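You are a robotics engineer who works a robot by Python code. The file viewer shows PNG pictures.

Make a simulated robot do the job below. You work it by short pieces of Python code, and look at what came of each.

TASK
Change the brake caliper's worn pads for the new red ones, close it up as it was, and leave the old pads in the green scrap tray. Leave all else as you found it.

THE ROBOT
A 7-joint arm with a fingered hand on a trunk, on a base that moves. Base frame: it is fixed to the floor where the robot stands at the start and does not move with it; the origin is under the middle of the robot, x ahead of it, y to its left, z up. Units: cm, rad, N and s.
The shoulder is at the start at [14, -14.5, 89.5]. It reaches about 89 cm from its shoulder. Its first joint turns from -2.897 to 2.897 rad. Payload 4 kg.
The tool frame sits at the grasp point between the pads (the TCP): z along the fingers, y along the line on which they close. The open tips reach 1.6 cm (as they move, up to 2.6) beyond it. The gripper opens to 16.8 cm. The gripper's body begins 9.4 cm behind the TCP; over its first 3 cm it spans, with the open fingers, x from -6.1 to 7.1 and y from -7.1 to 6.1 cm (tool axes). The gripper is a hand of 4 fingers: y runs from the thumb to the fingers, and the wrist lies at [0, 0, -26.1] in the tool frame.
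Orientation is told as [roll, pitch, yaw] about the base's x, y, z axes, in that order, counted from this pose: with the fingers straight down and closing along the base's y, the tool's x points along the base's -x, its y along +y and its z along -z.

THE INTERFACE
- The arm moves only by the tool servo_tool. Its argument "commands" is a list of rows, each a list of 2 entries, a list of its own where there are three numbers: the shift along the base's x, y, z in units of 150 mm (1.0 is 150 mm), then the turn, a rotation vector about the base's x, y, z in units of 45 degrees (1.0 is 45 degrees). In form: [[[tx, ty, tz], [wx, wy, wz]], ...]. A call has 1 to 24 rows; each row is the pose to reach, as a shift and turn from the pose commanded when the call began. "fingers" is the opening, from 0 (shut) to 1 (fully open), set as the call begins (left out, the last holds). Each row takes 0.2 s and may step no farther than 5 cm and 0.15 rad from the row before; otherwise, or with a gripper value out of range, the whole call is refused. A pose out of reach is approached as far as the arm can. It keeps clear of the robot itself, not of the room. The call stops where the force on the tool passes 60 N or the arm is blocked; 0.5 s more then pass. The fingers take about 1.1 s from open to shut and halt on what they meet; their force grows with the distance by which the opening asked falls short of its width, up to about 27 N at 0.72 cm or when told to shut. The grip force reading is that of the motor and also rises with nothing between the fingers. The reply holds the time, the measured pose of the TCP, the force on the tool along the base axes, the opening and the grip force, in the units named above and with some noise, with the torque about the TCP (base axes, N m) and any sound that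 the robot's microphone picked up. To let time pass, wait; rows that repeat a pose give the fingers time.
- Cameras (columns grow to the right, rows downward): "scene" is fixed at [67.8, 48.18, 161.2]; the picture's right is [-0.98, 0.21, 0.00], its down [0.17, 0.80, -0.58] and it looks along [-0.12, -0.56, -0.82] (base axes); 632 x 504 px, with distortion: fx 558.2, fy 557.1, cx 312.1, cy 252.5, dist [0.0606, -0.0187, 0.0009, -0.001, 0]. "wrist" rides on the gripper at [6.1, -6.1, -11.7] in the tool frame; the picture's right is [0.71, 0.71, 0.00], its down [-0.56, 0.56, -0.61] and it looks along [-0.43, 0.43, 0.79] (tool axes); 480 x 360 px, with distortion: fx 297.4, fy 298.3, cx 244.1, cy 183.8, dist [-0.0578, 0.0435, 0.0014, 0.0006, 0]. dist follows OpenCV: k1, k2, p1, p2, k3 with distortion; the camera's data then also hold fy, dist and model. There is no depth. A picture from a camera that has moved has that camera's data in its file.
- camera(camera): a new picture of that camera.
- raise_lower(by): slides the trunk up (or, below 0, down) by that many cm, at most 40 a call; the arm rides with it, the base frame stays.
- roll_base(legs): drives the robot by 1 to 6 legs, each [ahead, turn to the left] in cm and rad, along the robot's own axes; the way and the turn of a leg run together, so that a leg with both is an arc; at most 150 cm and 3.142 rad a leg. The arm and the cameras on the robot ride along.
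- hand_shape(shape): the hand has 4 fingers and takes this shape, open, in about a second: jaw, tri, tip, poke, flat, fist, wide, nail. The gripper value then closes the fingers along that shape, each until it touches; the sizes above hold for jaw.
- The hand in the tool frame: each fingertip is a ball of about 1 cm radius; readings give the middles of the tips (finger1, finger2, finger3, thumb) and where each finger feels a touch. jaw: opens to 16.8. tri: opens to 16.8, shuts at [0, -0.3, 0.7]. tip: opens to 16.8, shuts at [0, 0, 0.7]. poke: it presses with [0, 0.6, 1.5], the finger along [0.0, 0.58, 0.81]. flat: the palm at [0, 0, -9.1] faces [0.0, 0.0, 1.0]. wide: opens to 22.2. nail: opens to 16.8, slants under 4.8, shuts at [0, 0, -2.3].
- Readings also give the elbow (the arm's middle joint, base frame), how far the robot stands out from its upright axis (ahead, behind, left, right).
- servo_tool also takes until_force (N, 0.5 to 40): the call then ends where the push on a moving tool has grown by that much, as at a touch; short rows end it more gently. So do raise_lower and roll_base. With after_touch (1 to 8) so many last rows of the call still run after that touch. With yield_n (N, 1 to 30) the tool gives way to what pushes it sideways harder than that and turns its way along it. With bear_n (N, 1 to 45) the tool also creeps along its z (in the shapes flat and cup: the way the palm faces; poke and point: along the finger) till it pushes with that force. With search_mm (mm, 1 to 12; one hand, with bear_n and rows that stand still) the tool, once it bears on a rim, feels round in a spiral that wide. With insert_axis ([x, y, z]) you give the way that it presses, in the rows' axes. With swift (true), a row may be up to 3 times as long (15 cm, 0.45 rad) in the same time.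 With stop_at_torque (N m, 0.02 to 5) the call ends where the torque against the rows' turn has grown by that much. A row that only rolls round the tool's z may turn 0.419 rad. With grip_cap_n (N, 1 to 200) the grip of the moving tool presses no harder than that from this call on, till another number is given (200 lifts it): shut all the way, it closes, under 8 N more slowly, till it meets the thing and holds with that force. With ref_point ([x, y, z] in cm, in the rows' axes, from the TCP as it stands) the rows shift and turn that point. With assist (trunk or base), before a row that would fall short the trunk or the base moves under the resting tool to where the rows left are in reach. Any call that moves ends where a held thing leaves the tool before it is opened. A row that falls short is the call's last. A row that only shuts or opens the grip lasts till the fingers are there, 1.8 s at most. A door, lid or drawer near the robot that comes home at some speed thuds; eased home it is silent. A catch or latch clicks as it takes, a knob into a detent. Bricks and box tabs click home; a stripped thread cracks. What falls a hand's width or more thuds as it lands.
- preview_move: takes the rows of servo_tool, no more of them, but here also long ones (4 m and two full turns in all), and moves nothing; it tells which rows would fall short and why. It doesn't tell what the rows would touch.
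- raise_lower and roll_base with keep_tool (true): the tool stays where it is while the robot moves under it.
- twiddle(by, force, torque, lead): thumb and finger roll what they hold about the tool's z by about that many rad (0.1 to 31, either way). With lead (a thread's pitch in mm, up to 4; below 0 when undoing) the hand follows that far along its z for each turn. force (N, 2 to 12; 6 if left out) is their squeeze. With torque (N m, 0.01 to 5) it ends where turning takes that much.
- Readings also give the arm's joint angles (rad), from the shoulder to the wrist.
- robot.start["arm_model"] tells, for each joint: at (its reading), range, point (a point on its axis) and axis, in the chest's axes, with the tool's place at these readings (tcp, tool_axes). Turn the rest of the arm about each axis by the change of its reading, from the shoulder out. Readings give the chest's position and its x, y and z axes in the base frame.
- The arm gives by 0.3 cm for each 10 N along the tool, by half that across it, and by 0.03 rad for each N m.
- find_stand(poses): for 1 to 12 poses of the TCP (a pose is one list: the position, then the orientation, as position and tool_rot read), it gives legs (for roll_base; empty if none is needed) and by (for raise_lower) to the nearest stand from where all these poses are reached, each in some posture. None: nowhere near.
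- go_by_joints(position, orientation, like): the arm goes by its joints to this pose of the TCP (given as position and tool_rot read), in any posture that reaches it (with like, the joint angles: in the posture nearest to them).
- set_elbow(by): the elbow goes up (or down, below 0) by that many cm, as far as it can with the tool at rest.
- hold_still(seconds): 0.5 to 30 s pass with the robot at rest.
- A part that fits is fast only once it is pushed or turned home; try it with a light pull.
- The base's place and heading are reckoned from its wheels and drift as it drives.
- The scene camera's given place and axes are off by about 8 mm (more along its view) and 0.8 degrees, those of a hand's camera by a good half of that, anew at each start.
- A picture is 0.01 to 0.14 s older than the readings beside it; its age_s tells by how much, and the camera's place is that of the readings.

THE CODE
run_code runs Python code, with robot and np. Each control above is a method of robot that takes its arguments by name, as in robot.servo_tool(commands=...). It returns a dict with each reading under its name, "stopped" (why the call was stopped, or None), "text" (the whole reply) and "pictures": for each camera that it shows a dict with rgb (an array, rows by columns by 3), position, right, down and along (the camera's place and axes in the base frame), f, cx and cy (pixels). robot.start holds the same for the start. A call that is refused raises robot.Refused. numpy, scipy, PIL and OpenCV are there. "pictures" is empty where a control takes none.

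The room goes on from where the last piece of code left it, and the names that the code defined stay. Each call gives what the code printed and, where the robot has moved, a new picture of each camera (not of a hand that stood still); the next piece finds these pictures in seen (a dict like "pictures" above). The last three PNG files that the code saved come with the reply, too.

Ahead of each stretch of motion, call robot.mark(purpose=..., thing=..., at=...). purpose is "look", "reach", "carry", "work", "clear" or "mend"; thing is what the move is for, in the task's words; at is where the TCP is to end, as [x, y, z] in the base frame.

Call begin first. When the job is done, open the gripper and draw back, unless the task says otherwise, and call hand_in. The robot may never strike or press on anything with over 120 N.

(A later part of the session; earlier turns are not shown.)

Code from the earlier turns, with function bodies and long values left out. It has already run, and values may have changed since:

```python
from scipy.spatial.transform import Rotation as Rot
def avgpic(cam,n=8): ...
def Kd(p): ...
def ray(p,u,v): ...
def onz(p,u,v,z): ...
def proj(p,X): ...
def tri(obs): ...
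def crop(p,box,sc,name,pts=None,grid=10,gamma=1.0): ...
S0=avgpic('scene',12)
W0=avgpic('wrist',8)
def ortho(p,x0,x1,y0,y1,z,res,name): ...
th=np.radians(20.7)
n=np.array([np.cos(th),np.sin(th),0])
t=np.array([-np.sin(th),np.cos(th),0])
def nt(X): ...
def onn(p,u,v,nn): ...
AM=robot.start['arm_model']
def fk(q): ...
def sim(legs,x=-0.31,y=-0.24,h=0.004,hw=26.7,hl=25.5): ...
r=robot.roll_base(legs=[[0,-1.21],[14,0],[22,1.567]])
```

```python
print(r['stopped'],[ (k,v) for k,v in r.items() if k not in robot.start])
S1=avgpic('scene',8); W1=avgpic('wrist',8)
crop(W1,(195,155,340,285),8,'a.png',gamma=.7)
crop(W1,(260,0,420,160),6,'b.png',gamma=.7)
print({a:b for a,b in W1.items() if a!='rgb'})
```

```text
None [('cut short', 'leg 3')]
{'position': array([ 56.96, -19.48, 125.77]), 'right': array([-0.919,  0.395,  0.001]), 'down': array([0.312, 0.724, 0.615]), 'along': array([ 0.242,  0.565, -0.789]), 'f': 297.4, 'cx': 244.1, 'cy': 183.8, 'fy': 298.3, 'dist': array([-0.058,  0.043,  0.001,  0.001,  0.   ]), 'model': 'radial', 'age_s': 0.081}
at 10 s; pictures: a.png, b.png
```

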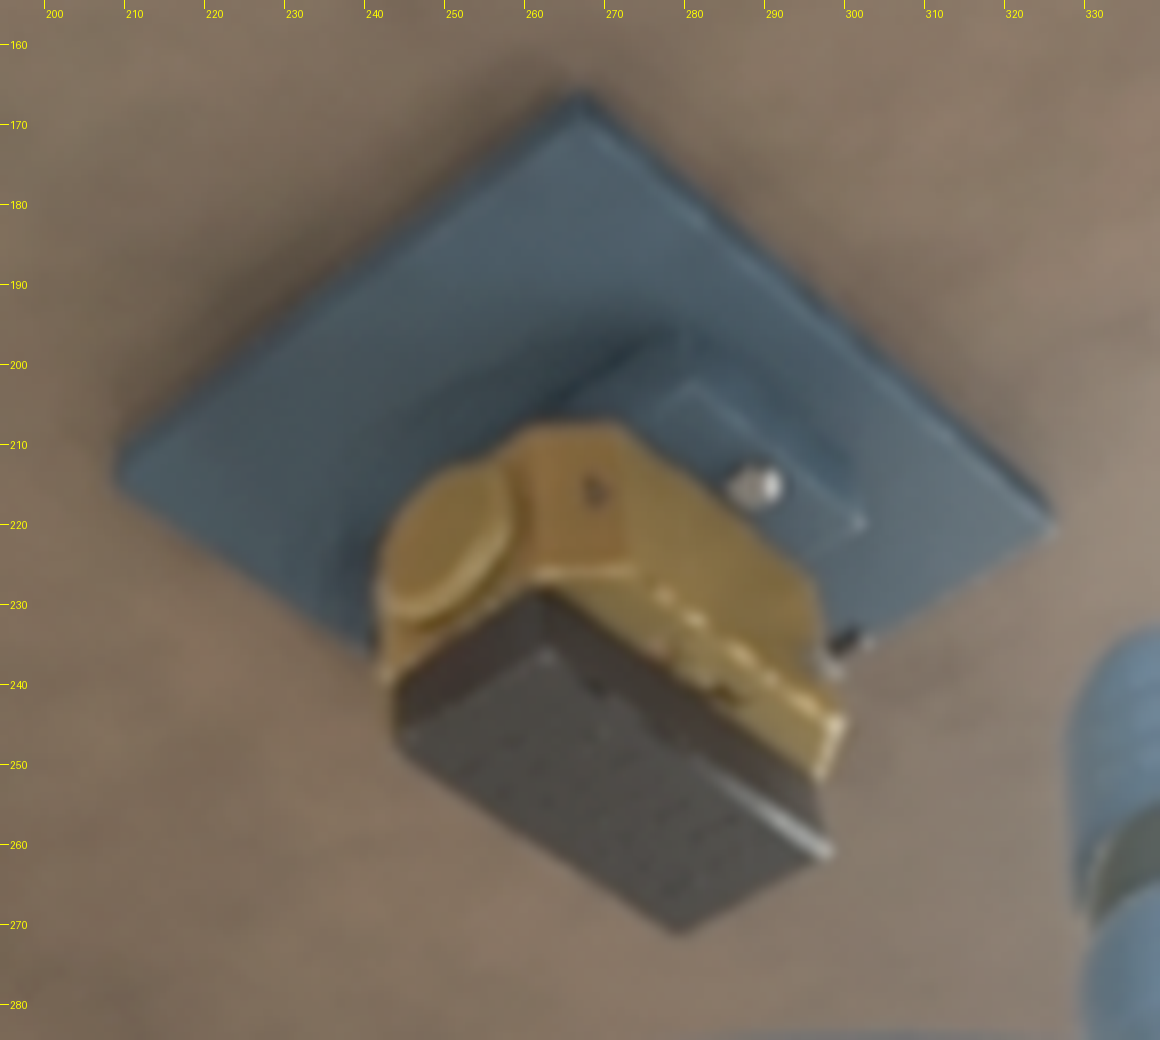

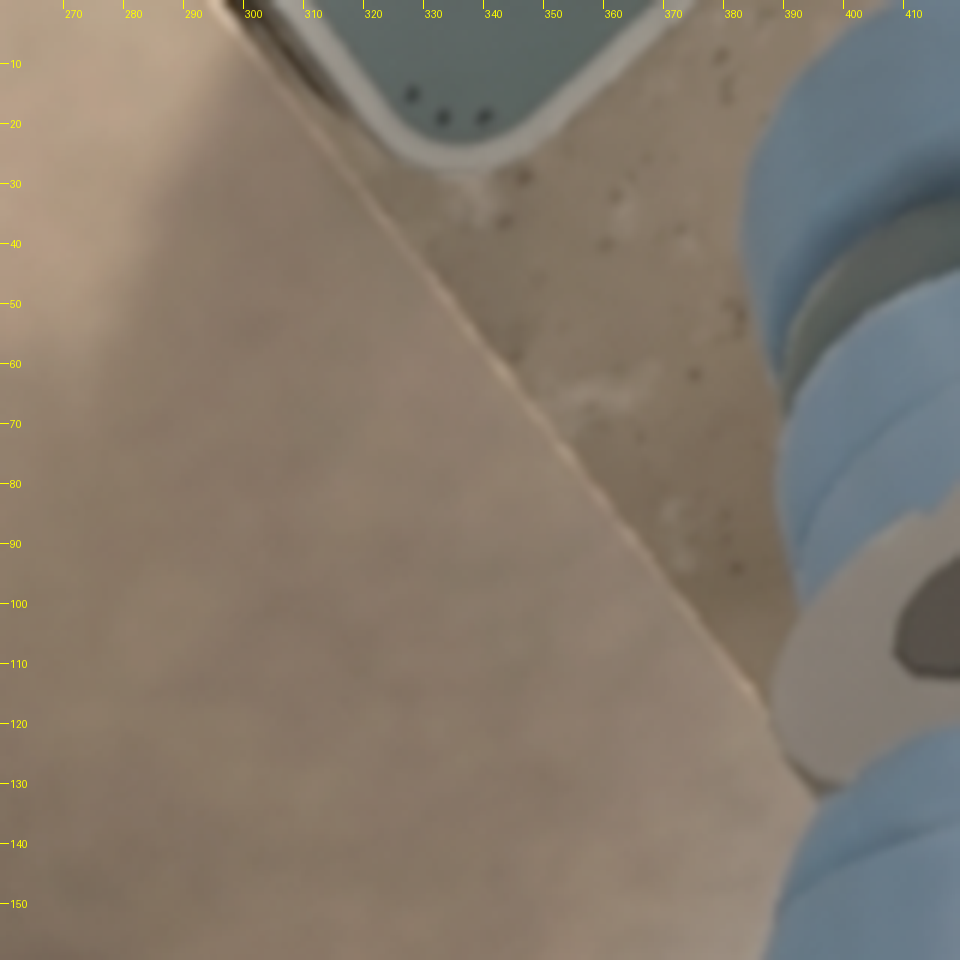

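```python
pl=[((285,315.3),(267,169.5)),((348.5,407),(326.3,220.5)),((197.5,364.5),(209,215))]
for a,b in pl: print('plate',tri([(S0,*a),(W1,*b)]),onz(W1,*b,86))
cv=[((264.5,323.3),(263,236.3)),((298,377),(298.5,261)),((271,393.3),(279.5,271.5)),((236.5,338.7),(243.8,247.5))]
C=[]
for a,b in cv: X,e=tri([(S0,*a),(W1,*b)]); C.append(X); print('cover',X,e)
print(np.mean(C,0))
print('cover bottom',tri([(S0,299.5,382.5),(W1,296.7,251.7)]))
print('body corner',tri([(S0,278,331),(W1,273.5,226)]),tri([(S0,304.5,370),(W1,299.3,244.5)]))
print('bolt',tri([(S0,299.5,359),(W1,288.5,216)]))
print('edge',nt(onz(W1,296,0,85)),nt(onz(W1,385,115,85)))
```

```text
plate (array([63.736,  7.202, 87.012]), [0.6584816350505357, 0.6584816350505285]) [64.581  7.785 86.   ]
plate (array([57.806, 22.801, 86.482]), [0.6046622762116359, 0.6046622762116298]) [58.418 23.179 86.   ]
plate (array([77.045, 12.32 , 87.047]), [0.40820860009081383, 0.40820860009080717]) [78.031 13.144 86.   ]
cover [67.032 12.489 95.538] [0.5525528843760982, 0.5525528843761243]
cover [64.062 20.716 95.225] [0.431713597458586, 0.4317135974585791]
cover [67.759 22.052 95.292] [0.4941786842191972, 0.4941786842191658]
cover [70.843 13.839 95.374] [0.4556333742638934, 0.4556333742639263]
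[67.424 17.274 95.357]
cover bottom (array([63.992, 20.679, 93.335]), [0.5235796192990115, 0.5235796192990007])
body corner (array([65.402, 13.007, 93.602]), [0.5415979514245971, 0.541597951424579]) (array([63.045, 19.143, 93.294]), [0.5470786720764965, 0.5470786720764912])
bolt (array([63.24 , 15.812, 89.616]), [0.6876116134938446, 0.6876116134938524])
edge [ 44.818 -31.067  85.   ] [ 44.342 -10.211  85.   ]
at 10 s; pictures: none, as the robot has not moved
```

```python
R0=np.diag([-1.,1,-1])
def Rof(rpy): return Rot.from_euler('xyz',rpy)
CMD={'p':np.array(r['position']),'R':Rof(r['tool_rot'])}
LAST=r
def brief(r):
    print('stop:',r['stopped'],'| pos',r['position'],'rot',r['tool_rot'],'F',r['contact_force'],'T',r['wrist_torque'],'w',r['grip_width'],'gf',r['grasp_force'])
    for l in r['text'].split('\n'):
        if l.split(':')[0] not in('clock','position','tool_rot','contact_force','wrist_torque','grip_width','grasp_force','shape','fingertips','elbow','trunk travel left (down, up)','robot x, y, heading','stands out','chest position','chest axes'): print('   ',l)
def rows_of(ps,Rs):
    return [[list(map(float,(p-CMD['p'])/15)),list(map(float,(R*CMD['R'].inv()).as_rotvec()/(np.pi/4)))] for p,R in zip(ps,Rs)]
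def plan(way,rpy=None,v=4.0,w=0.13,blend=2.0,N=None,turn=(0,1)):
    P=[CMD['p']]+[np.array(q,float) for q in way]
    pts=[P[0]]
    for i in range(1,len(P)-1):
        a,b,c=P[i-1],P[i],P[i+1]; la,lc=np.linalg.norm(b-a),np.linalg.norm(c-b)
        bl=blend[i-1] if hasattr(blend,'__len__') else blend
        s,e=b+(a-b)/la*min(bl,la*.5 if i>1 else la*.9),b+(c-b)/lc*min(bl,lc*.5 if i<len(P)-2 else lc*.9)
        for u in np.linspace(0,1,12): pts.append((1-u)**2*s+2*u*(1-u)*b+u*u*e)
    pts.append(P[-1]); pts=np.array(pts)
    L=np.r_[0,np.cumsum(np.linalg.norm(np.diff(pts,axis=0),axis=1))+1e-9*np.arange(1,len(pts))]
    R1=CMD['R'] if rpy is None else (rpy if isinstance(rpy,Rot) else Rof(rpy))
    rv=(R1*CMD['R'].inv()).as_rotvec()
    for n_ in ([N] if N else range(1,25)):
        k=np.arange(n_)+.5; ramp=min(3,n_/2); sp=np.minimum(1,np.minimum(k,n_-k)/ramp); s=np.cumsum(sp)/sp.sum()
        f=np.clip((s-turn[0])/(turn[1]-turn[0]),0,1)
        if np.diff(np.r_[0,s]).max()*L[-1]<=v and np.diff(np.r_[0,f]).max()*np.linalg.norm(rv)<=w: break
    ps=np.stack([np.interp(s*L[-1],L,pts[:,j]) for j in range(3)],1)
    Rs=[Rot.from_rotvec(rv*x)*CMD['R'] for x in f]
    return list(ps),Rs
def send(ps,Rs,quiet=False,**kw):
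    global LAST
    r=robot.servo_tool(commands=rows_of(ps,Rs),**kw); LAST=r
    if r['stopped'] or any(k in kw for k in('bear_n','yield_n')):
        CMD['p']=np.array(r['position']);CMD['R']=Rof(r['tool_rot'])
    else: CMD['p']=np.array(ps[-1]);CMD['R']=Rs[-1]
    if not quiet: brief(r)
    return r
def go(way,rpy=None,v=4.0,w=0.13,blend=2.0,N=None,turn=(0,1),hold=0,**kw):
    ps,Rs=plan(way,rpy,v,w,blend,N,turn)
    return send(ps+[ps[-1]]*hold,Rs+[Rs[-1]]*hold,**kw)
def stay(nrows=1,**kw): return send([CMD['p']]*nrows,[CMD['R']]*nrows,**kw)
def prev(way,rpy=None,**k):
    ps,Rs=plan(way,rpy,**k); print(len(ps),robot.preview_move(commands=rows_of(ps,Rs))['text'])
def look(n=8):
    rs=[robot.camera(camera='wrist') for _ in range(n)]
    ps=[q['pictures']['wrist'] for q in rs]
    p=dict(ps[-1]); p['rgb']=np.clip(np.mean([q['rgb'].astype(float) for q in ps],0)+.5,0,255).astype(np.uint8)
    for k in('position','right','down','along'): p[k]=np.mean([q[k] for q in ps],0)
    src=rs if 'position' in rs[0] else [LAST]
    p['tcp']=np.mean([q['position'] for q in src],0); p['rot']=np.mean([q['tool_rot'] for q in src],0); p['tips']=np.mean([q['fingertips'] for q in src],0)
    return p
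W1=look(6); print(W1['tcp'],W1['rot']); print(robot.camera(camera='wrist')['text'])
prev([[68.2,18,103]],[0,0,-1.215])
```

```text
[ 60.37 -11.47 114.13] [0.002 0.001 0.38 ]
taken
16 every row is in reach
fingertips at the last pose, as now bent (base frame): [[65.0, 26.6, 102.2], [77.0, 21.1, 102.2], [71.5, 9.1, 102.2], [59.5, 14.6, 102.2]]
at 10 s; pictures: scene, wrist
```

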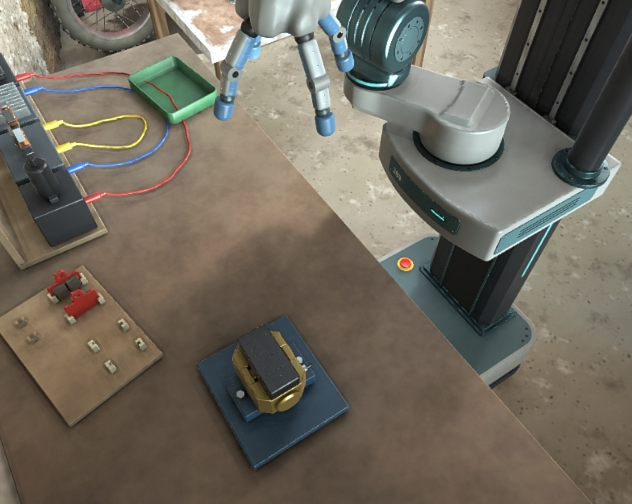

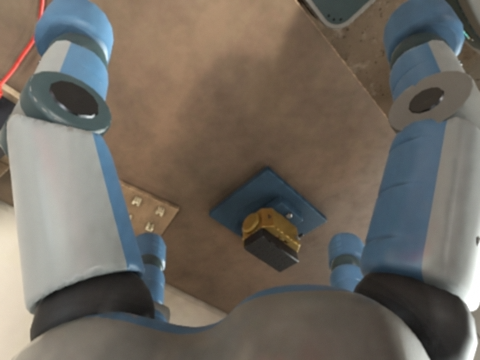

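```python
robot.mark(purpose="reach",thing="brake caliper's cover",at=[68.2,18,94.3])
r=robot.hand_shape(shape='tip'); print(r['fingertips'])
r=go([[68.2,18,102.5]],[0,0,-1.215],fingers=0.6); print(r['fingertips'])
W2=look(); S2=avgpic('scene',6)
crop(W2,(120,0,370,250),4,'a.png',gamma=.7)
```

```text
[[12.05, 0.0, -1.02], [-0.01, 9.24, 0.69], [-12.1, 0.01, -1.06], [-0.03, -9.33, 0.74]]
stop: None | pos [68.17, 17.93, 102.3] rot [-0.005, -0.002, -1.223] F [-0.3, -0.7, 0.9] T [-0.03, 0.01, -0.03] w 10.1 gf 0.1
    joint angles: [0.042, -0.579, 0.229, 1.698, -0.003, 1.22, 0.569]
    joints allow a turn about the tool's z of: [2.618, -3.665]
[[12.38, -0.03, -1.21], [-0.02, 5.94, 0.67], [-12.4, -0.01, -1.23], [-0.02, -6.02, 0.64]]
at 15 s; pictures: scene, wrist, a.png
```

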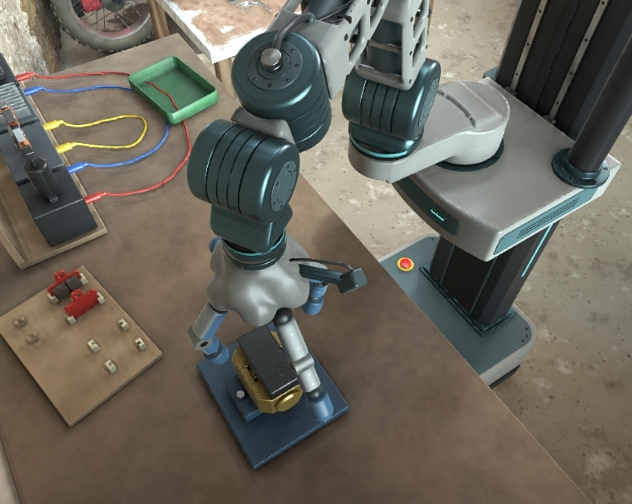

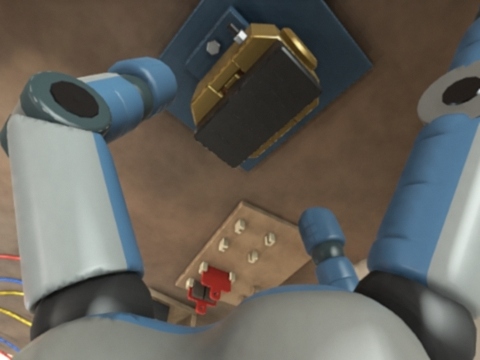

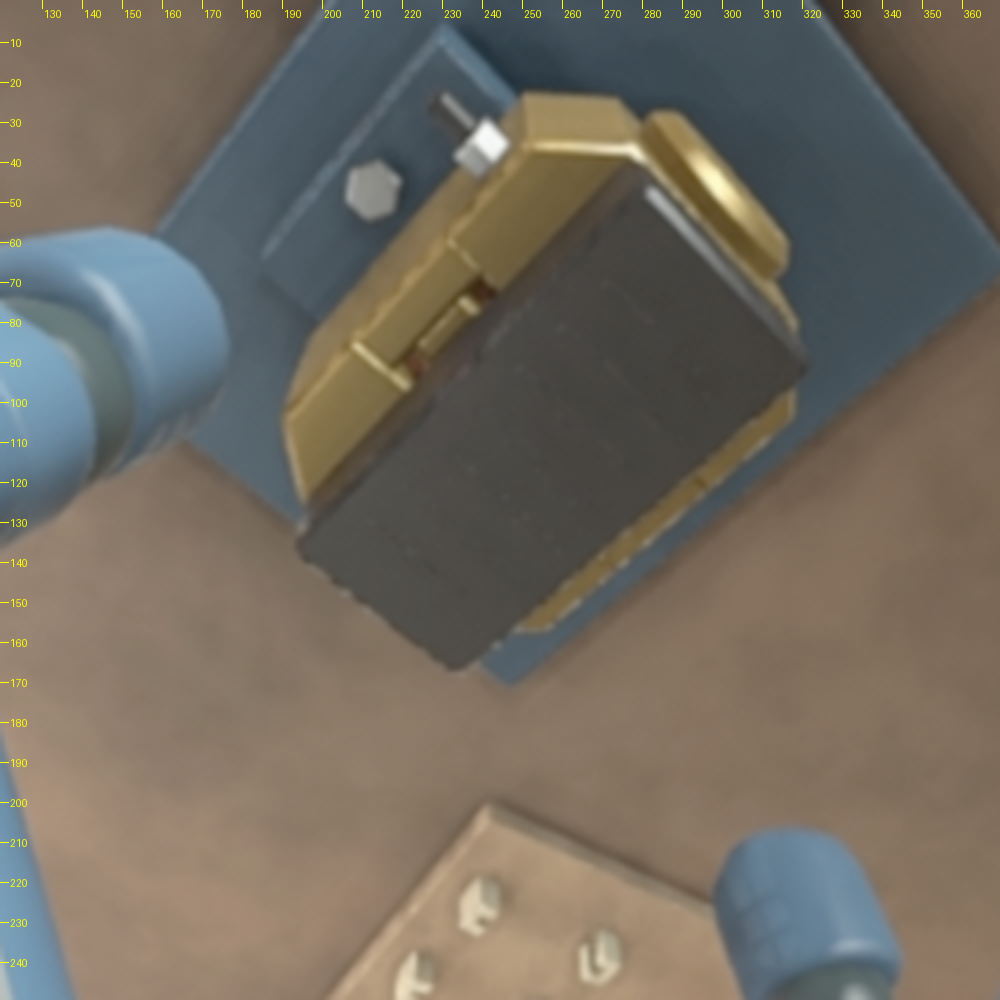

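```python
crop(W2,(165,190,295,325),8,'a.png',gamma=.8)
crop(S0,(40,255,170,385),8,'b.png',gamma=.8)
crop(W2,(180,0,385,180),6,'c.png',gamma=.55)
```

```text
at 15 s; pictures: a.png, b.png, c.png
```

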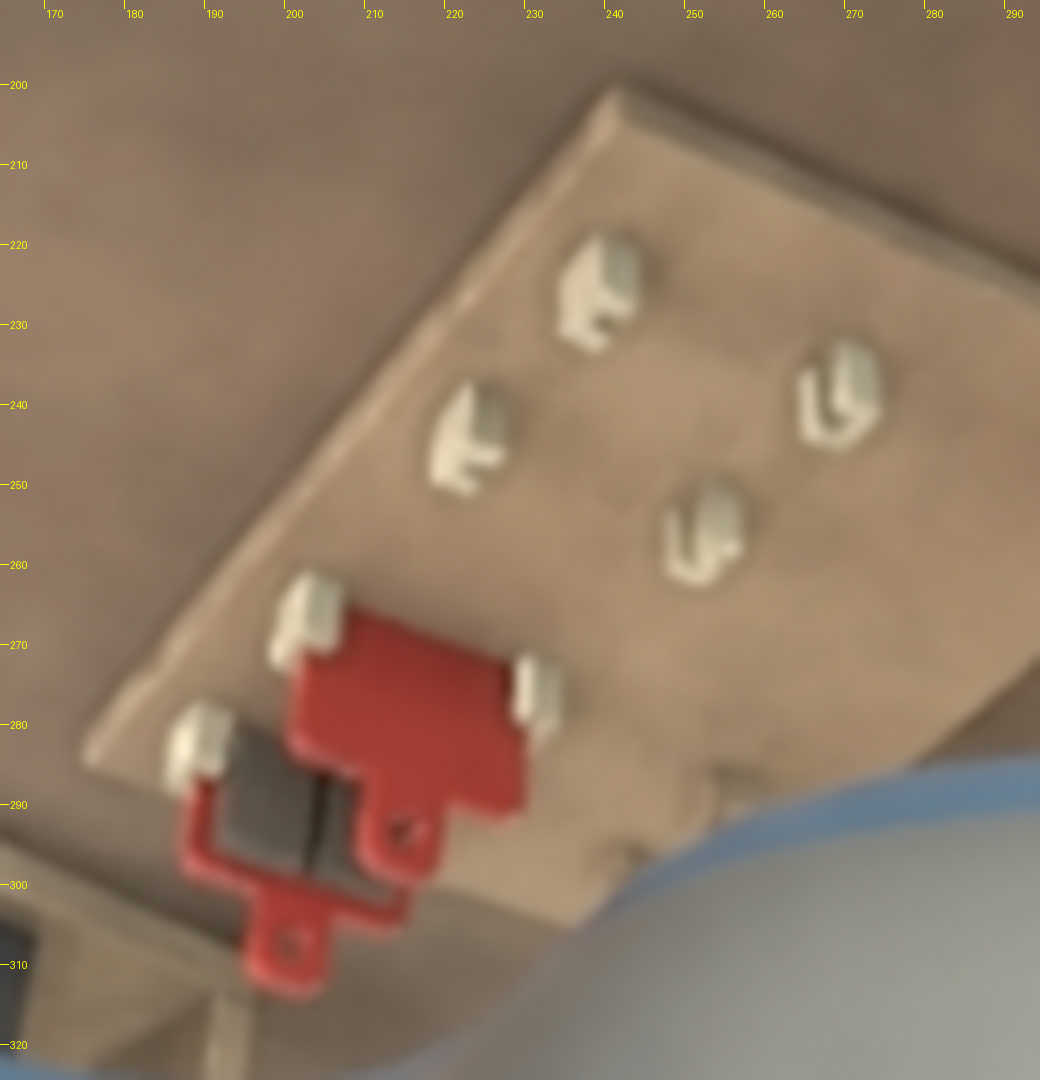

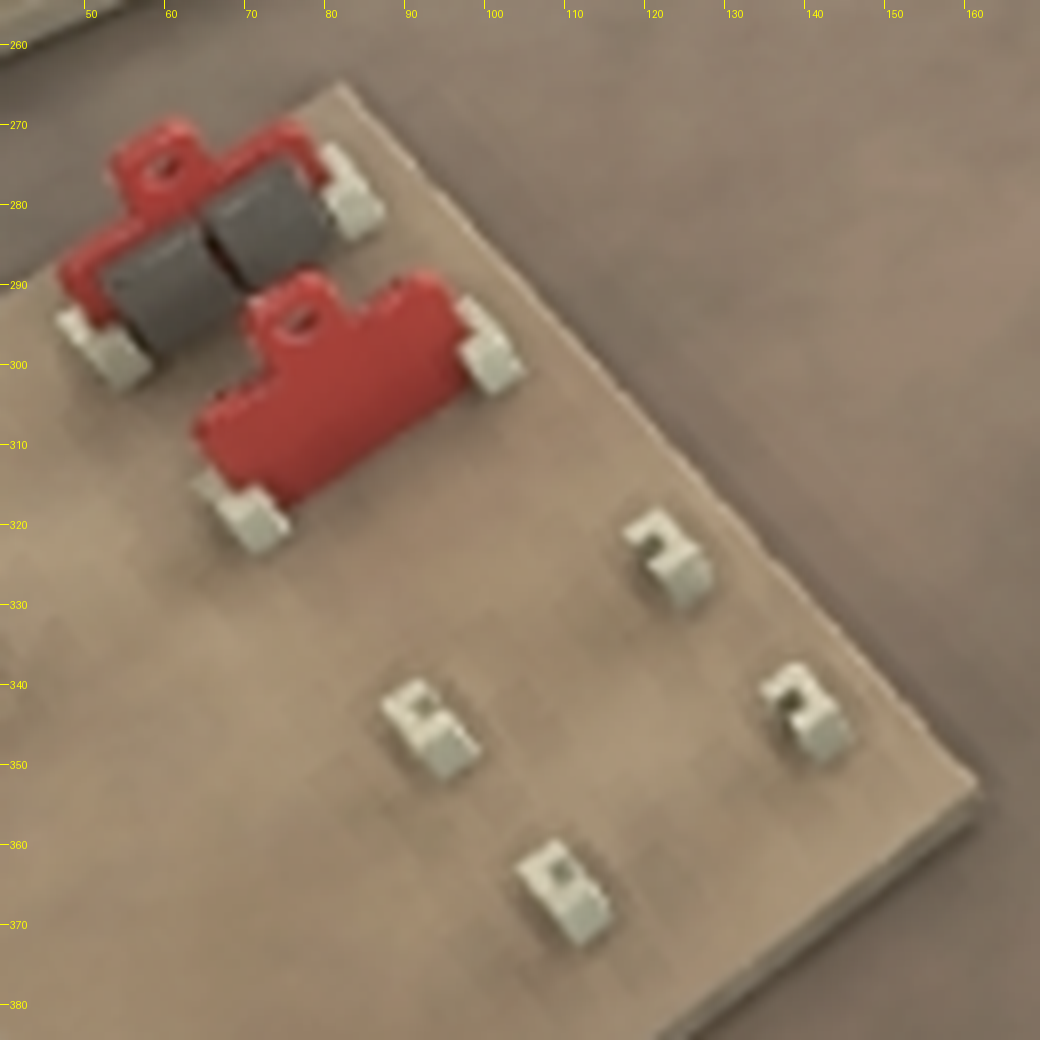

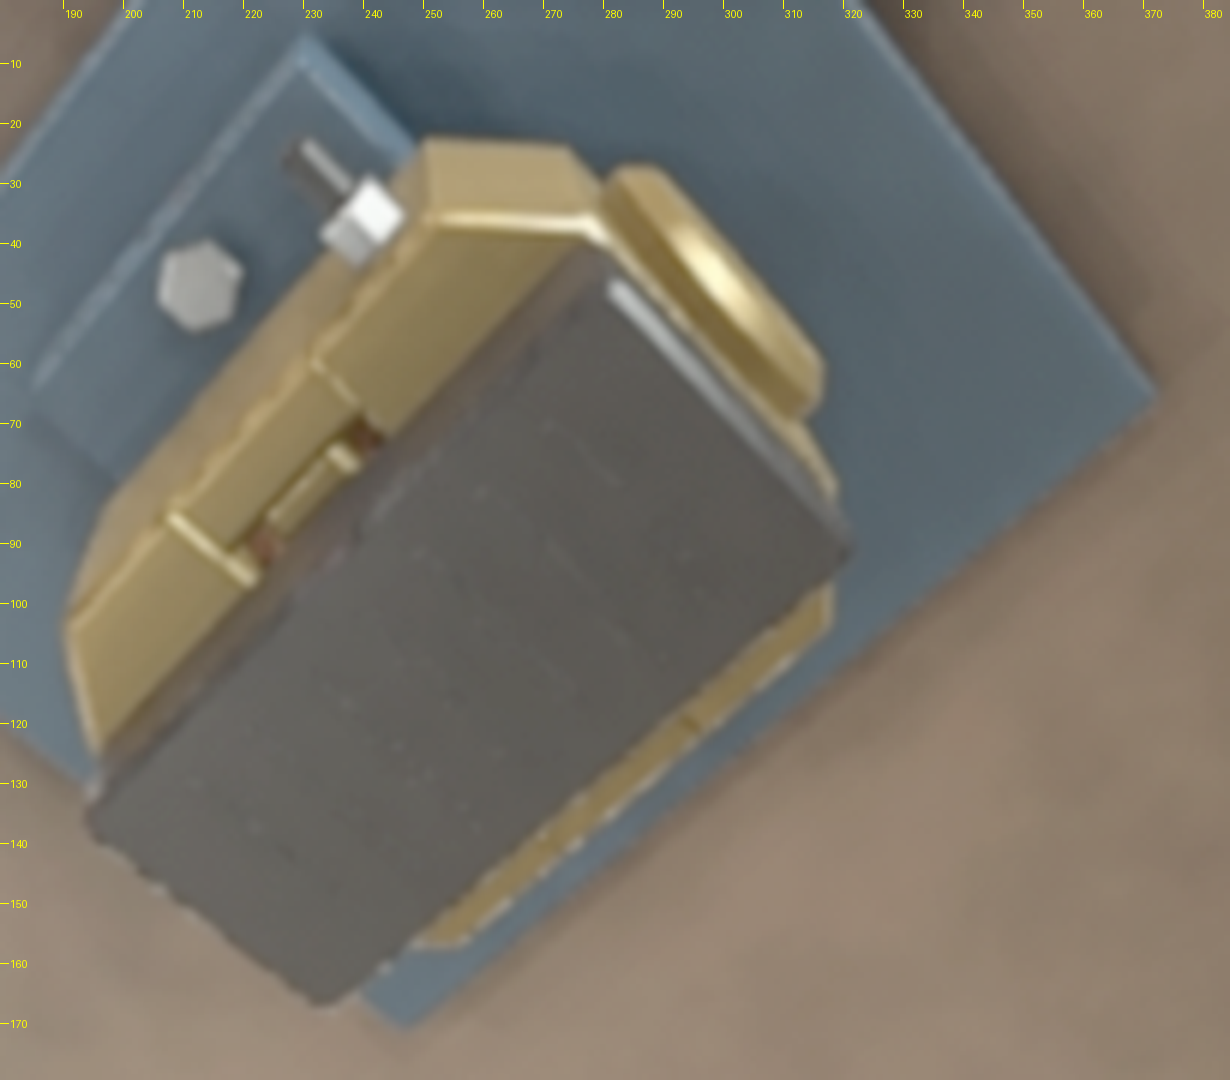

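```python
from scipy.optimize import least_squares
V={'S':S0,'W1':W1,'W2':W2}
OBS={
'covA':{'S':(264.5,323.3),'W1':(263,236.3),'W2':(193.5,135.5)},
'covB':{'S':(298,377),'W1':(298.5,261),'W2':(280.5,46.5)},
'covC':{'S':(271,393.3),'W1':(279.5,271.5),'W2':(321.7,90)},
'covD':{'S':(236.5,338.7),'W1':(243.8,247.5),'W2':(233,167.5)},
'plA':{'S':(285,315.3),'W1':(267,169.5)},
'plB':{'S':(348.5,407),'W1':(326.3,220.5)},
'plC':{'S':(255,467.5),'W2':(372.5,65.5)},
'plD':{'S':(197.5,364.5),'W1':(209,215),'W2':(247,171.3)},
'bolt':{'S':(299.3,359),'W1':(288.5,216.3),'W2':(212.3,47.5)},
'blkB':{'S':(314.5,375),'W1':(302,219.7),'W2':(230,8.5)},
'blkA':{'W1':(281,202.5),'W2':(184.5,65)},
'bodA':{'S':(278,331),'W1':(273.5,226),'W2':(190.5,104.5)},
'bodB':{'S':(304.5,370),'W1':(299.3,244.5),'W2':(251,36)},
'brd1':{'S':(161.8,352.5),'W2':(241.3,204)},
'brd2':{'S':(82,265),'W2':(174.5,284.5)},
'hole1':{'S':(76.7,294.7),'W2':(215.3,293.5)},
'hole2':{'S':(59.8,275.3),'W2':(201,307.3)},
}
LEVEL=[['covA','covB','covC','covD'],['plA','plB','plC','plD'],['blkA','blkB'],['bodA','bodB'],['brd1','brd2'],['hole1','hole2']]
TOOLOBS=[]  # (view, point in tool frame, pixel, sigma)
def camR(p):
    M=np.stack([p['right'],p['down'],p['along']],1); U,_,Vt=np.linalg.svd(M); return U@Vt
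def adj(p,d):
    R=camR(p); q=dict(p); q['position']=np.array(p['position'])+R@d[:3]; R2=R@Rot.from_rotvec(d[3:]).as_matrix()
    q['right'],q['down'],q['along']=R2.T; return q
CAL={'w':np.zeros(6),'s':np.zeros(6)}
def cal(p): return adj(p,CAL['s'] if p['f']>400 else CAL['w'])
WM=dict(W2); WM.update(position=np.array([6.1,-6.1,-11.7]))
_Rc=np.mean([(Rof(w['rot']).as_matrix()@R0).T@camR(w) for w in (W1,W2)],0); print(_Rc.T, [(Rof(w['rot']).as_matrix()@R0).T@(w['position']-w['tcp']) for w in (W1,W2)])
a=np.array([-0.435,0.435,0.7884]);a/=np.linalg.norm(a); rr=np.array([1,1,0])/2**.5
WM.update(right=rr,along=a,down=np.cross(a,rr))
PT={}
def BA(verbose=True):
    names=list(OBS); vs=[k for k in V if k!='S']
    X0=np.array([PT[k] if k in PT else tri([(V[v],*uv) for v,uv in OBS[k].items()])[0] for k in names])
    def res(x,rep=False):
        w,s=x[:6],x[6:12]; e=x[12:12+6*len(vs)].reshape(-1,6); X=x[12+6*len(vs):].reshape(-1,3)
        out=[w[:3]/.35,w[3:]/.007,s[:3]/1.5,s[3:]/.02,(e[:,:3]/.04).ravel(),(e[:,3:]/.0015).ravel()]
        for v in V:
            c=adj(V[v],s) if v=='S' else adj(V[v],w+e[vs.index(v)])
            ids=[i for i,k in enumerate(names) if v in OBS[k]]
            if not ids: continue
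            d=proj(c,X[ids])-np.array([OBS[names[i]][v] for i in ids]); out.append(d.ravel()/.6)
            if rep: print(v,'rms',np.sqrt((d**2).mean()).round(2),[(names[i],d[j].round(1)) for j,i in enumerate(ids) if np.abs(d[j]).max()>1.2])
        for g in LEVEL:
            z=np.array([X[names.index(k),2] for k in g]); out.append((z-z.mean())/.04)
        for P_,uv,sg in TOOLOBS: out.append((proj(adj(WM,w),P_)[0]-uv)/sg)
        return np.concatenate(out)
    so=least_squares(res,np.r_[CAL['w'],CAL['s'],np.zeros(6*len(vs)),X0.ravel()],loss='soft_l1',f_scale=2,x_scale='jac')
    x=so.x; CAL['w'],CAL['s']=x[:6],x[6:12]
    for k,X in zip(names,x[12+6*len(vs):].reshape(-1,3)): PT[k]=X
    if verbose:
        res(x,True); sd=np.sqrt(np.diag(np.linalg.inv(so.jac.T@so.jac)))
        print('w',CAL['w'],'sd',sd[:6]);print('s',CAL['s'])
        for k,s_ in zip(names,sd[12+6*len(vs):].reshape(-1,3)): print(k,PT[k].round(2),s_.round(2))
BA()
def circ(c,X,rad):
    X=np.array(X,float);d=X-c['position'];d/=np.linalg.norm(d);u=np.cross(d,c['down']);u/=np.linalg.norm(u);v_=np.cross(d,u)
    return proj(c,[X+rad*(np.cos(a)*u+np.sin(a)*v_) for a in np.linspace(0,6.28,24)])
crop(W2,(60,30,360,270),4,'a.png',pts=np.r_[circ(cal(WM),W2['tips'][1],1.),circ(cal(WM),W2['tips'][3],1.)])
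Rt=Rof(W2['rot']).as_matrix()@R0
crop(S2,(180,220,360,440),5,'b.png',pts=np.concatenate([circ(cal(S2),W2['tcp']+Rt@x,1.) for x in W2['tips']]))
```

```text
[[ 0.708  0.706  0.001]
 [-0.557  0.559 -0.615]
 [-0.435  0.434  0.789]] [array([  6.149,  -6.15 , -11.646]), array([  6.032,  -6.17 , -11.611])]
S rms 0.34 []
W1 rms 0.3 []
W2 rms 0.23 []
w [-0.16  -0.128 -0.172 -0.001 -0.002  0.003] sd [0.214 0.32  0.322 0.004 0.005 0.006]
s [-0.73   1.441  0.319  0.001 -0.012 -0.015]
covA [68.18 13.39 94.39] [0.15 0.16 0.46]
covB [65.08 21.53 94.38] [0.19 0.23 0.46]
covC [68.81 23.03 94.4 ] [0.18 0.24 0.46]
covD [72.03 14.78 94.37] [0.13 0.16 0.46]
plA [64.86  7.82 85.66] [0.18 0.16 0.52]
plB [58.72 23.45 85.66] [0.25 0.28 0.52]
plC [72.34 28.73 85.67] [0.21 0.3  0.52]
plD [78.43 13.13 85.67] [0.14 0.15 0.52]
bolt [64.28 16.54 88.62] [0.18 0.19 0.51]
blkB [62.5  19.   87.93] [0.2  0.22 0.51]
blkA [64.62 13.56 87.94] [0.17 0.17 0.51]
bodA [66.53 13.8  92.49] [0.16 0.17 0.48]
bodB [64.09 19.97 92.48] [0.19 0.22 0.48]
brd1 [83.46  9.91 84.8 ] [0.22 0.19 0.59]
brd2 [95.32 -8.3  84.79] [0.35 0.33 0.59]
hole1 [94.28  0.5  89.32] [0.32 0.25 0.55]
hole2 [96.85 -3.46 89.31] [0.35 0.29 0.55]
at 15 s; pictures: a.png, b.png
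```

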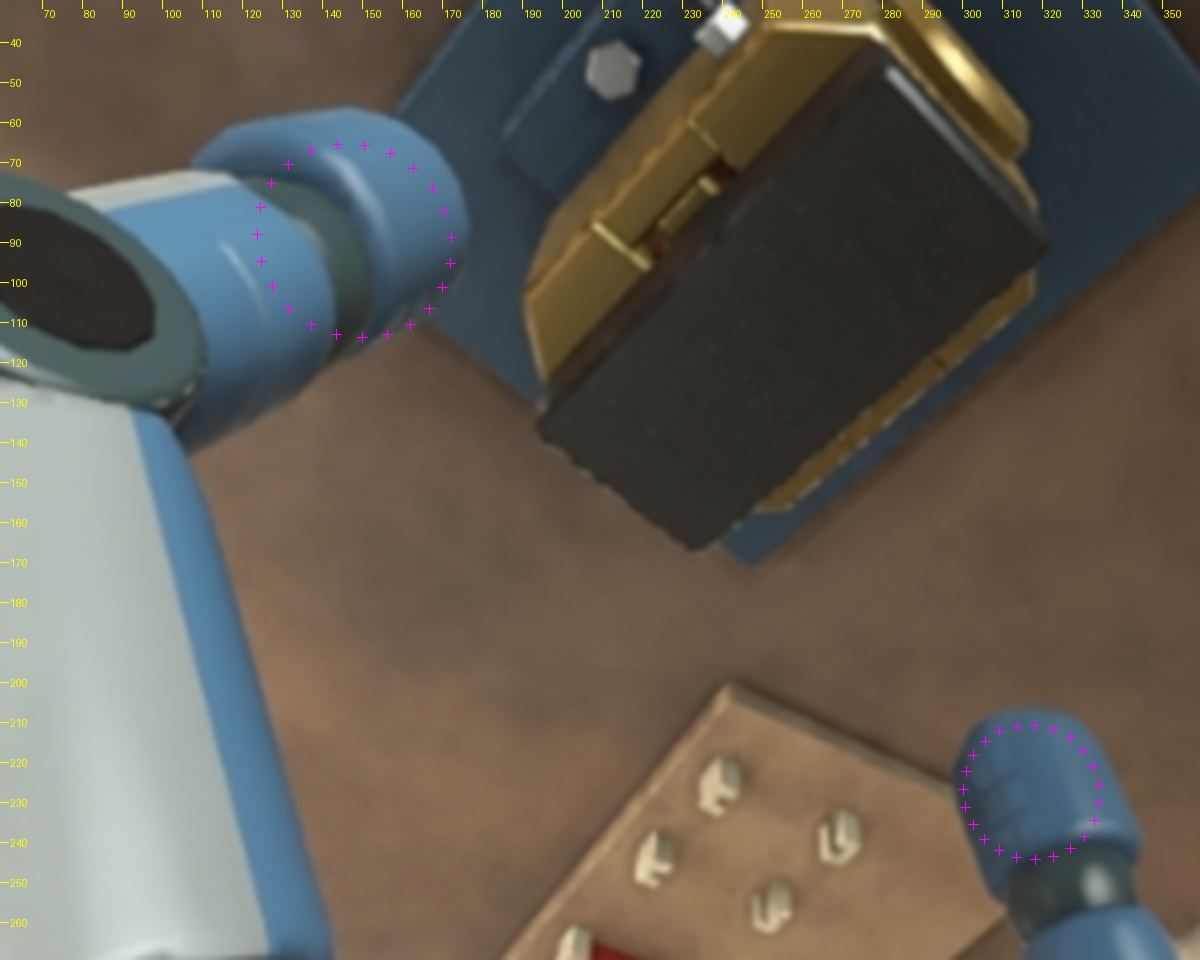

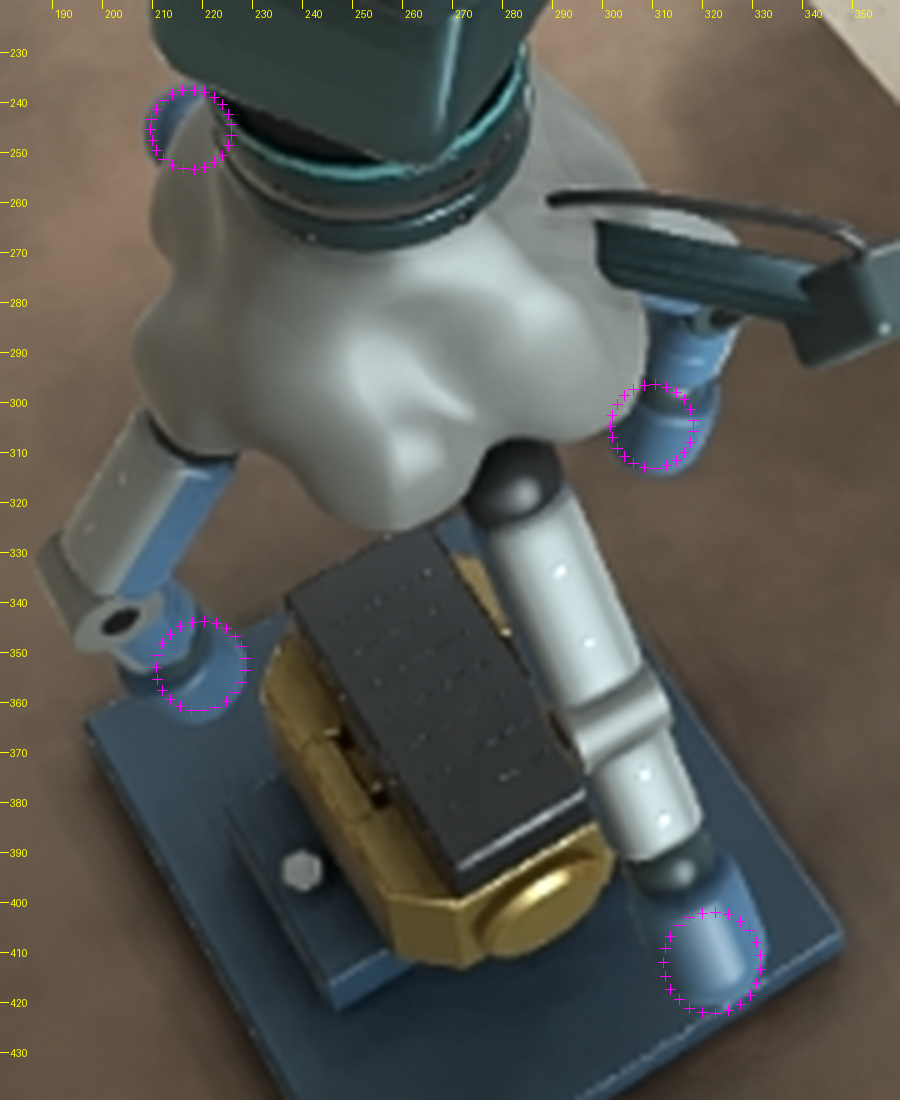

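```python
TOOLOBS+= [(W2['tips'][3],np.array([148.5,86.5]),2.5),(W2['tips'][1],np.array([316.5,225.5]),2.0)]
BA(False); cc=np.mean([PT[k] for k in('covA','covB','covC','covD')],0); print(cc)
r=go([[cc[0],cc[1],94.6]],[0,0,-1.199],v=2.5,fingers=0.35,hold=1); print(r['fingertips'])
W3=look(); S3=avgpic('scene',6)
crop(W3,(130,50,390,290),4,'a.png',gamma=.6,pts=proj(cal(W3),[PT[k] for k in OBS]))
```

```text
[68.576 18.16  94.551]
stop: None | pos [68.62, 17.96, 94.5] rot [-0.001, 0.005, -1.201] F [0.6, 0.2, 2.4] T [0.0, 0.01, 0.0] w 5.92 gf 0.1
    touch: [-, [0.0, 3.52, 1.35], -, [-0.03, -3.52, 1.37]]
    joint angles: [0.061, -0.593, 0.346, 1.826, -0.009, 0.97, 0.548]
    joints allow a turn about the tool's z of: [2.618, -3.665]
[[12.51, -0.01, -1.32], [0.03, 3.9, 0.79], [-12.51, 0.03, -1.35], [-0.03, -3.92, 0.66]]
at 16 s; pictures: scene, wrist, a.png
```

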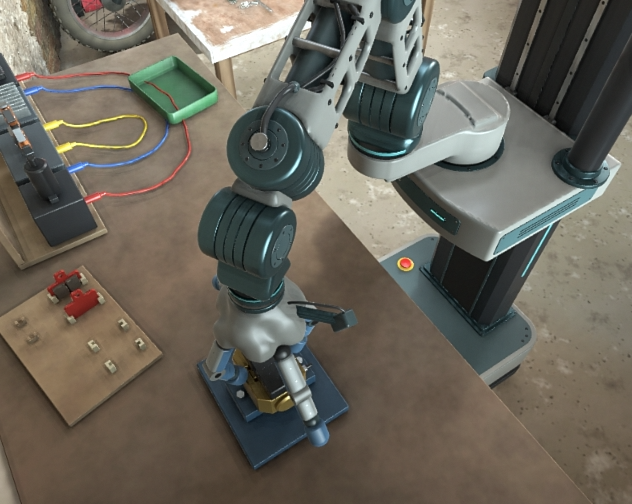

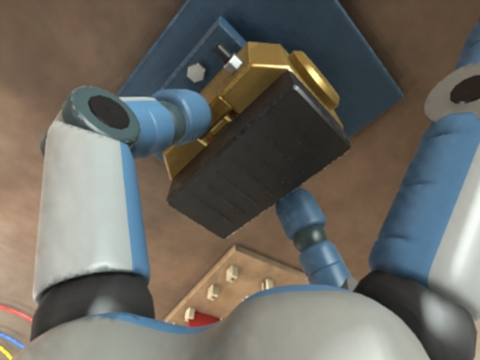

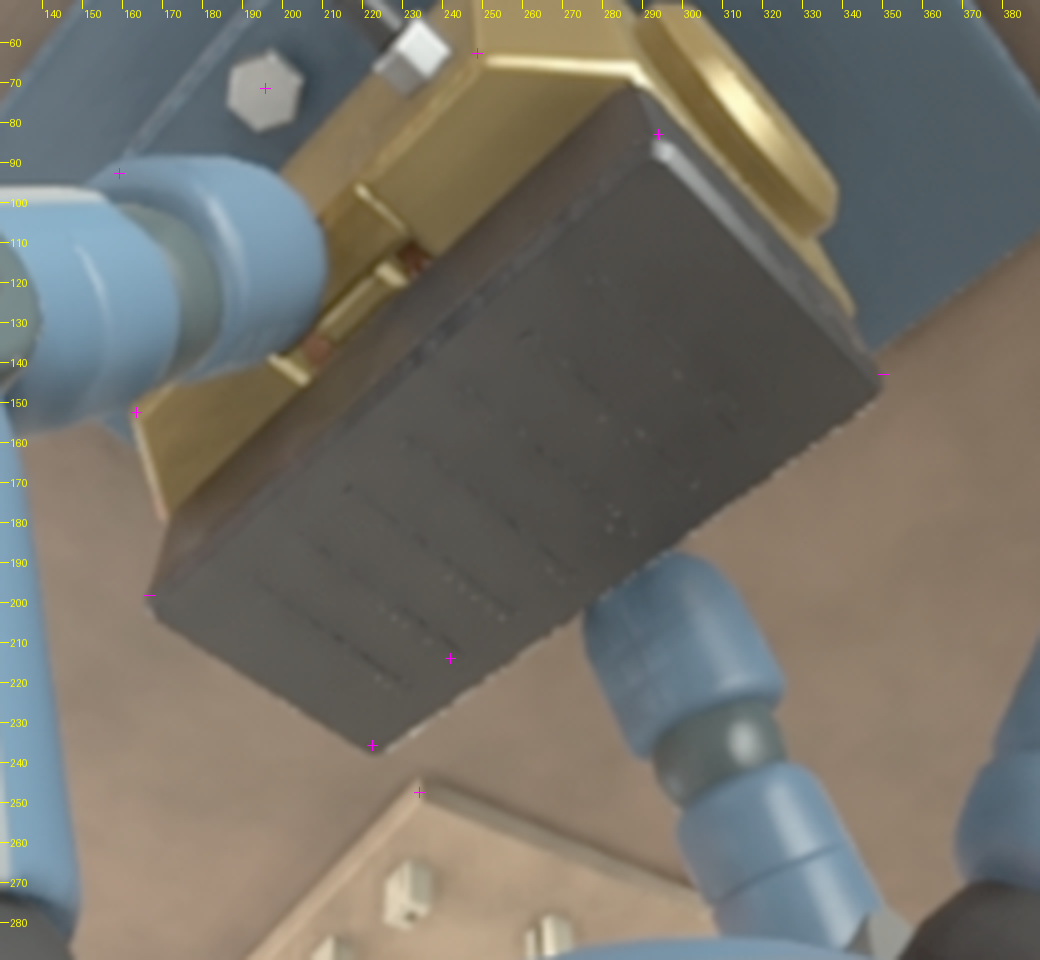

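```python
V['W3']=W3
for k,uv in {'covA':(165.8,199.5),'covB':(293.5,85),'covC':(350.8,145),'covD':(222.7,238.3),'bolt':(196,72.3),'bodA':(162.7,153),'bodB':(249,64.5),'brd1':(234.3,247.5),'plC':(403.5,96.5)}.items(): OBS[k]['W3']=uv
ZC={'bodA':(92.95,.12),'bodB':(92.95,.12)}
EXTRA=[]
def BA(verbose=True,show=None):
    names=list(OBS); vs=[k for k in V if k!='S']
    X0=np.array([PT[k] if k in PT else tri([(cal(V[v]),*uv) for v,uv in OBS[k].items()])[0] for k in names])
    IDS={v:[i for i,k in enumerate(names) if v in OBS[k]] for v in V}
    UV={v:np.array([OBS[names[i]][v] for i in IDS[v]]) for v in V}
    def res(x,rep=False):
        w,s=x[:6],x[6:12]; e=x[12:12+6*len(vs)].reshape(-1,6); X=x[12+6*len(vs):].reshape(-1,3)
        out=[w[:3]/.35,w[3:]/.007,s[:3]/1.5,s[3:]/.02,(e[:,:3]/.05).ravel(),(e[:,3:]/.002).ravel()]
        for v in V:
            ids=IDS[v]
            if not ids: continue
            c=adj(V[v],s) if v=='S' else adj(V[v],w+e[vs.index(v)])
            d=proj(c,X[ids])-UV[v]; out.append(d.ravel()/.6)
            if rep: print(v,'rms',np.sqrt((d**2).mean()).round(2),[(names[i],d[j].round(1)) for j,i in enumerate(ids) if np.abs(d[j]).max()>1.2])
        for g in LEVEL:
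            z=np.array([X[names.index(k),2] for k in g]); out.append((z-z.mean())/.04)
        for k,(z,sg) in ZC.items(): out.append([(X[names.index(k),2]-z)/sg])
        for P_,uv,sg in TOOLOBS: out.append((proj(adj(WM,w),P_)[0]-uv)/sg)
        for f in EXTRA: out.append(np.atleast_1d(f(dict(zip(names,X)))))
        return np.concatenate(out)
    so=least_squares(res,np.r_[CAL['w'],CAL['s'],np.zeros(6*len(vs)),X0.ravel()],loss='soft_l1',f_scale=2,x_scale='jac',max_nfev=40)
    x=so.x; CAL['w'],CAL['s']=x[:6],x[6:12]
    for v,e in zip(vs,x[12:12+6*len(vs)].reshape(-1,6)): V[v]['e']=e
    for k,X in zip(names,x[12+6*len(vs):].reshape(-1,3)): PT[k]=X
    if verbose:
        res(x,True); sd=np.sqrt(np.diag(np.linalg.inv(so.jac.T@so.jac)))
        print('w',CAL['w'],'sd',sd[:6]);print('s',CAL['s'])
        for k,s_ in zip(names,sd[12+6*len(vs):].reshape(-1,3)):
            if show is None or k in show: print(k,PT[k].round(2),s_.round(2))
def cal(p): return adj(p,CAL['s'] if p['f']>400 else CAL['w']+p.get('e',0))
BA(); cc=np.mean([PT[k] for k in('covA','covB','covC','covD')],0); print(cc, CMD['p'])
```

```text
S rms 0.4 [('plC', array([-1.4, -0.4]))]
W1 rms 0.33 []
W2 rms 0.27 []
W3 rms 0.29 []
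w [-0.126  0.026 -0.263 -0.003 -0.004  0.001] sd [0.105 0.095 0.15  0.003 0.003 0.005]
s [-0.53   1.279  0.581  0.001 -0.016 -0.013]
covA [68.19 13.4  94.8 ] [0.09 0.09 0.1 ]
covB [65.12 21.45 94.8 ] [0.1  0.1  0.11]
covC [68.82 22.97 94.82] [0.11 0.1  0.1 ]
covD [72.05 14.79 94.8 ] [0.1  0.09 0.1 ]
plA [64.94  7.84 86.12] [0.12 0.12 0.14]
plB [58.83 23.37 86.12] [0.14 0.16 0.14]
plC [72.41 28.55 86.13] [0.14 0.13 0.14]
plD [78.41 13.11 86.13] [0.12 0.11 0.14]
bolt [64.35 16.52 89.04] [0.1  0.1  0.15]
blkB [62.59 18.95 88.37] [0.11 0.11 0.14]
blkA [64.69 13.56 88.38] [0.1  0.1  0.14]
bodA [66.55 13.8  92.91] [0.09 0.09 0.08]
bodB [64.16 19.92 92.91] [0.1  0.1  0.08]
brd1 [83.43  9.9  85.19] [0.19 0.14 0.24]
brd2 [95.28 -8.29 85.18] [0.3  0.29 0.24]
hole1 [94.17  0.55 89.76] [0.27 0.23 0.24]
hole2 [96.74 -3.4  89.76] [0.29 0.27 0.24]
[68.547 18.15  94.806] [68.576 18.16  94.6  ]
at 16 s; pictures: none, as the robot has not moved
```

```python
MNT=np.array([6.1,-6.1,-11.7])
def toolpose(p):
    Rt=camR(p)@camR(WM).T
    return np.array(p['position'])-Rt@MNT, Rot.from_matrix(Rt@R0).as_euler('xyz')
for w in (W1,W2,W3): print(w['position'],toolpose(w),w['tcp'],w['rot'])
print([robot.camera(camera='wrist')['pictures']['wrist']['position'] for _ in range(4)])
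robot.mark(purpose="reach",thing="brake caliper's cover",at=[68.55,18.15,94.9])
r=go([CMD['p']+[-0.05,0.1,0.35]],N=1,hold=4,fingers=0.0); print(r['fingertips'])
```

```text
[ 56.96 -19.48 125.77] (array([ 60.36 , -11.556, 114.067]), array([0.   , 0.001, 0.379])) [ 60.37 -11.47 114.13] [0.002 0.001 0.38 ]
[ 60.36  21.54 113.93] (array([ 68.131,  17.857, 102.21 ]), array([-0.006, -0.003, -1.22 ])) [ 68.17  17.93 102.3 ] [-0.005 -0.002 -1.223]
[ 60.7   21.38 106.37] (array([68.564, 17.931, 94.641]), array([-0.001,  0.004, -1.202])) [68.62 17.96 94.5 ] [-0.001  0.005 -1.201]
[array([ 60.7 ,  21.38, 106.37]), array([ 60.7 ,  21.38, 106.37]), array([ 60.7 ,  21.38, 106.37]), array([ 60.7 ,  21.38, 106.37])]
stop: stopped in row 4: the held thing left the tool; the commanded pose is now the measured one | pos [68.58, 18.08, 94.84] rot [-0.003, 0.004, -1.201] F [-0.6, 0.1, 0.3] T [-0.05, 0.0, -0.04] w 4.91 gf 8.0
    mean force: [1.23, 0.4, 1.27]
    touch: [-, [0.0, 2.12, 0.46], -, [-0.09, -2.54, 0.81]]
    joint angles: [0.056, -0.592, 0.344, 1.815, -0.009, 0.983, 0.55]
    joints allow a turn about the tool's z of: [2.618, -3.665]
    stopped in row 4: the held thing left the tool; the commanded pose is now the measured one
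[[11.75, 0.02, -0.81], [0.02, 2.89, 0.6], [-11.73, 0.02, -0.66], [0.01, -3.1, 0.56]]
at 18 s; pictures: scene, wrist
```

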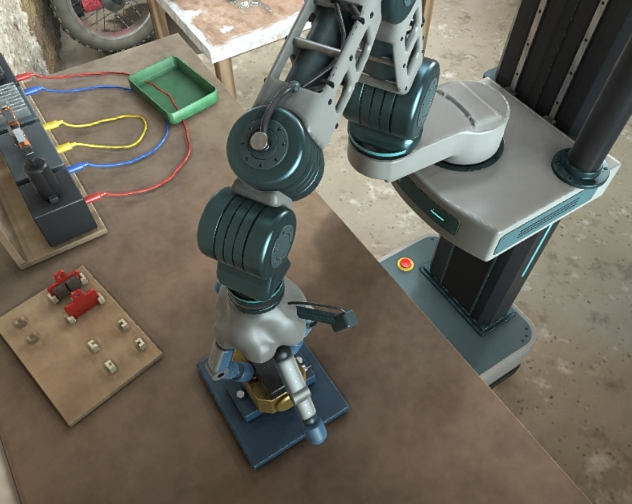

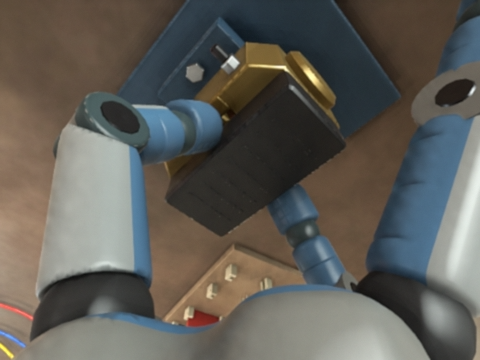

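```python
r=stay(2,fingers=0.0); print(r['fingertips'])
```

```text
stop: None | pos [68.57, 18.08, 94.86] rot [-0.003, 0.004, -1.201] F [0.9, 0.4, 0.2] T [-0.02, -0.03, 0.0] w 4.54 gf 15.5
    mean force: [0.89, -0.2, 0.02]
    touch: [-, [-0.07, 2.21, 0.51], -, [-0.04, -2.33, 0.5]]
    joint angles: [0.056, -0.592, 0.344, 1.815, -0.009, 0.983, 0.55]
    joints allow a turn about the tool's z of: [2.618, -3.665]
[[11.09, 0.09, -0.18], [0.0, 2.84, 0.51], [-11.08, 0.02, -0.3], [0.0, -2.88, 0.48]]
at 18 s; pictures: scene, wrist
```

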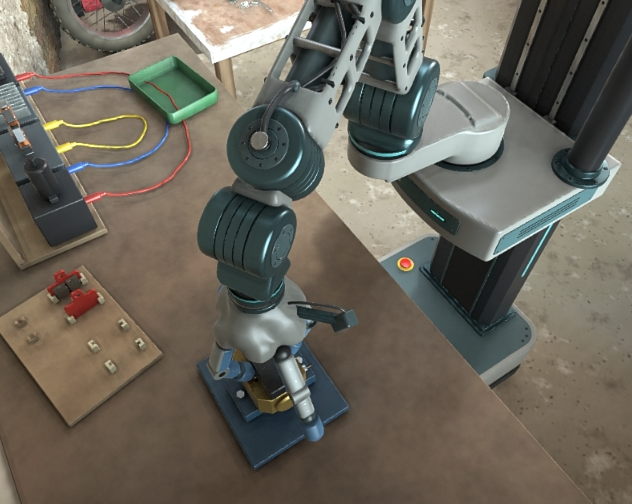

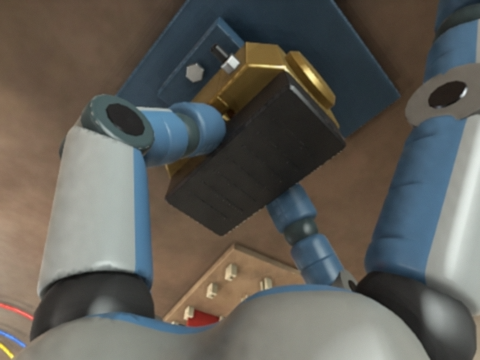

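```python
Wc0=look(); COV0=(np.array(LAST['position']),np.array(LAST['tool_rot']))
robot.mark(purpose="work",thing="brake caliper's cover",at=[68.57,18.08,97.5])
r=go([CMD['p']+[0,0,1.2]],N=6,until_force=18); print(r['fingertips'])
```

```text
stop: None | pos [68.63, 18.09, 95.98] rot [-0.003, 0.004, -1.201] F [-0.6, 0.2, -0.7] T [-0.02, 0.01, -0.02] w 4.52 gf 27.1
    touch: [-, [-0.03, 2.15, 0.62], -, [0.0, -2.24, 0.57]]
    joint angles: [0.054, -0.588, 0.323, 1.803, -0.009, 1.018, 0.55]
    joints allow a turn about the tool's z of: [2.618, -3.665]
    heard: pop
[[9.9, -0.03, 0.45], [0.0, 2.84, 0.51], [-9.89, 0.06, 0.41], [-0.01, -2.79, 0.48]]
at 20 s; pictures: scene, wrist
```

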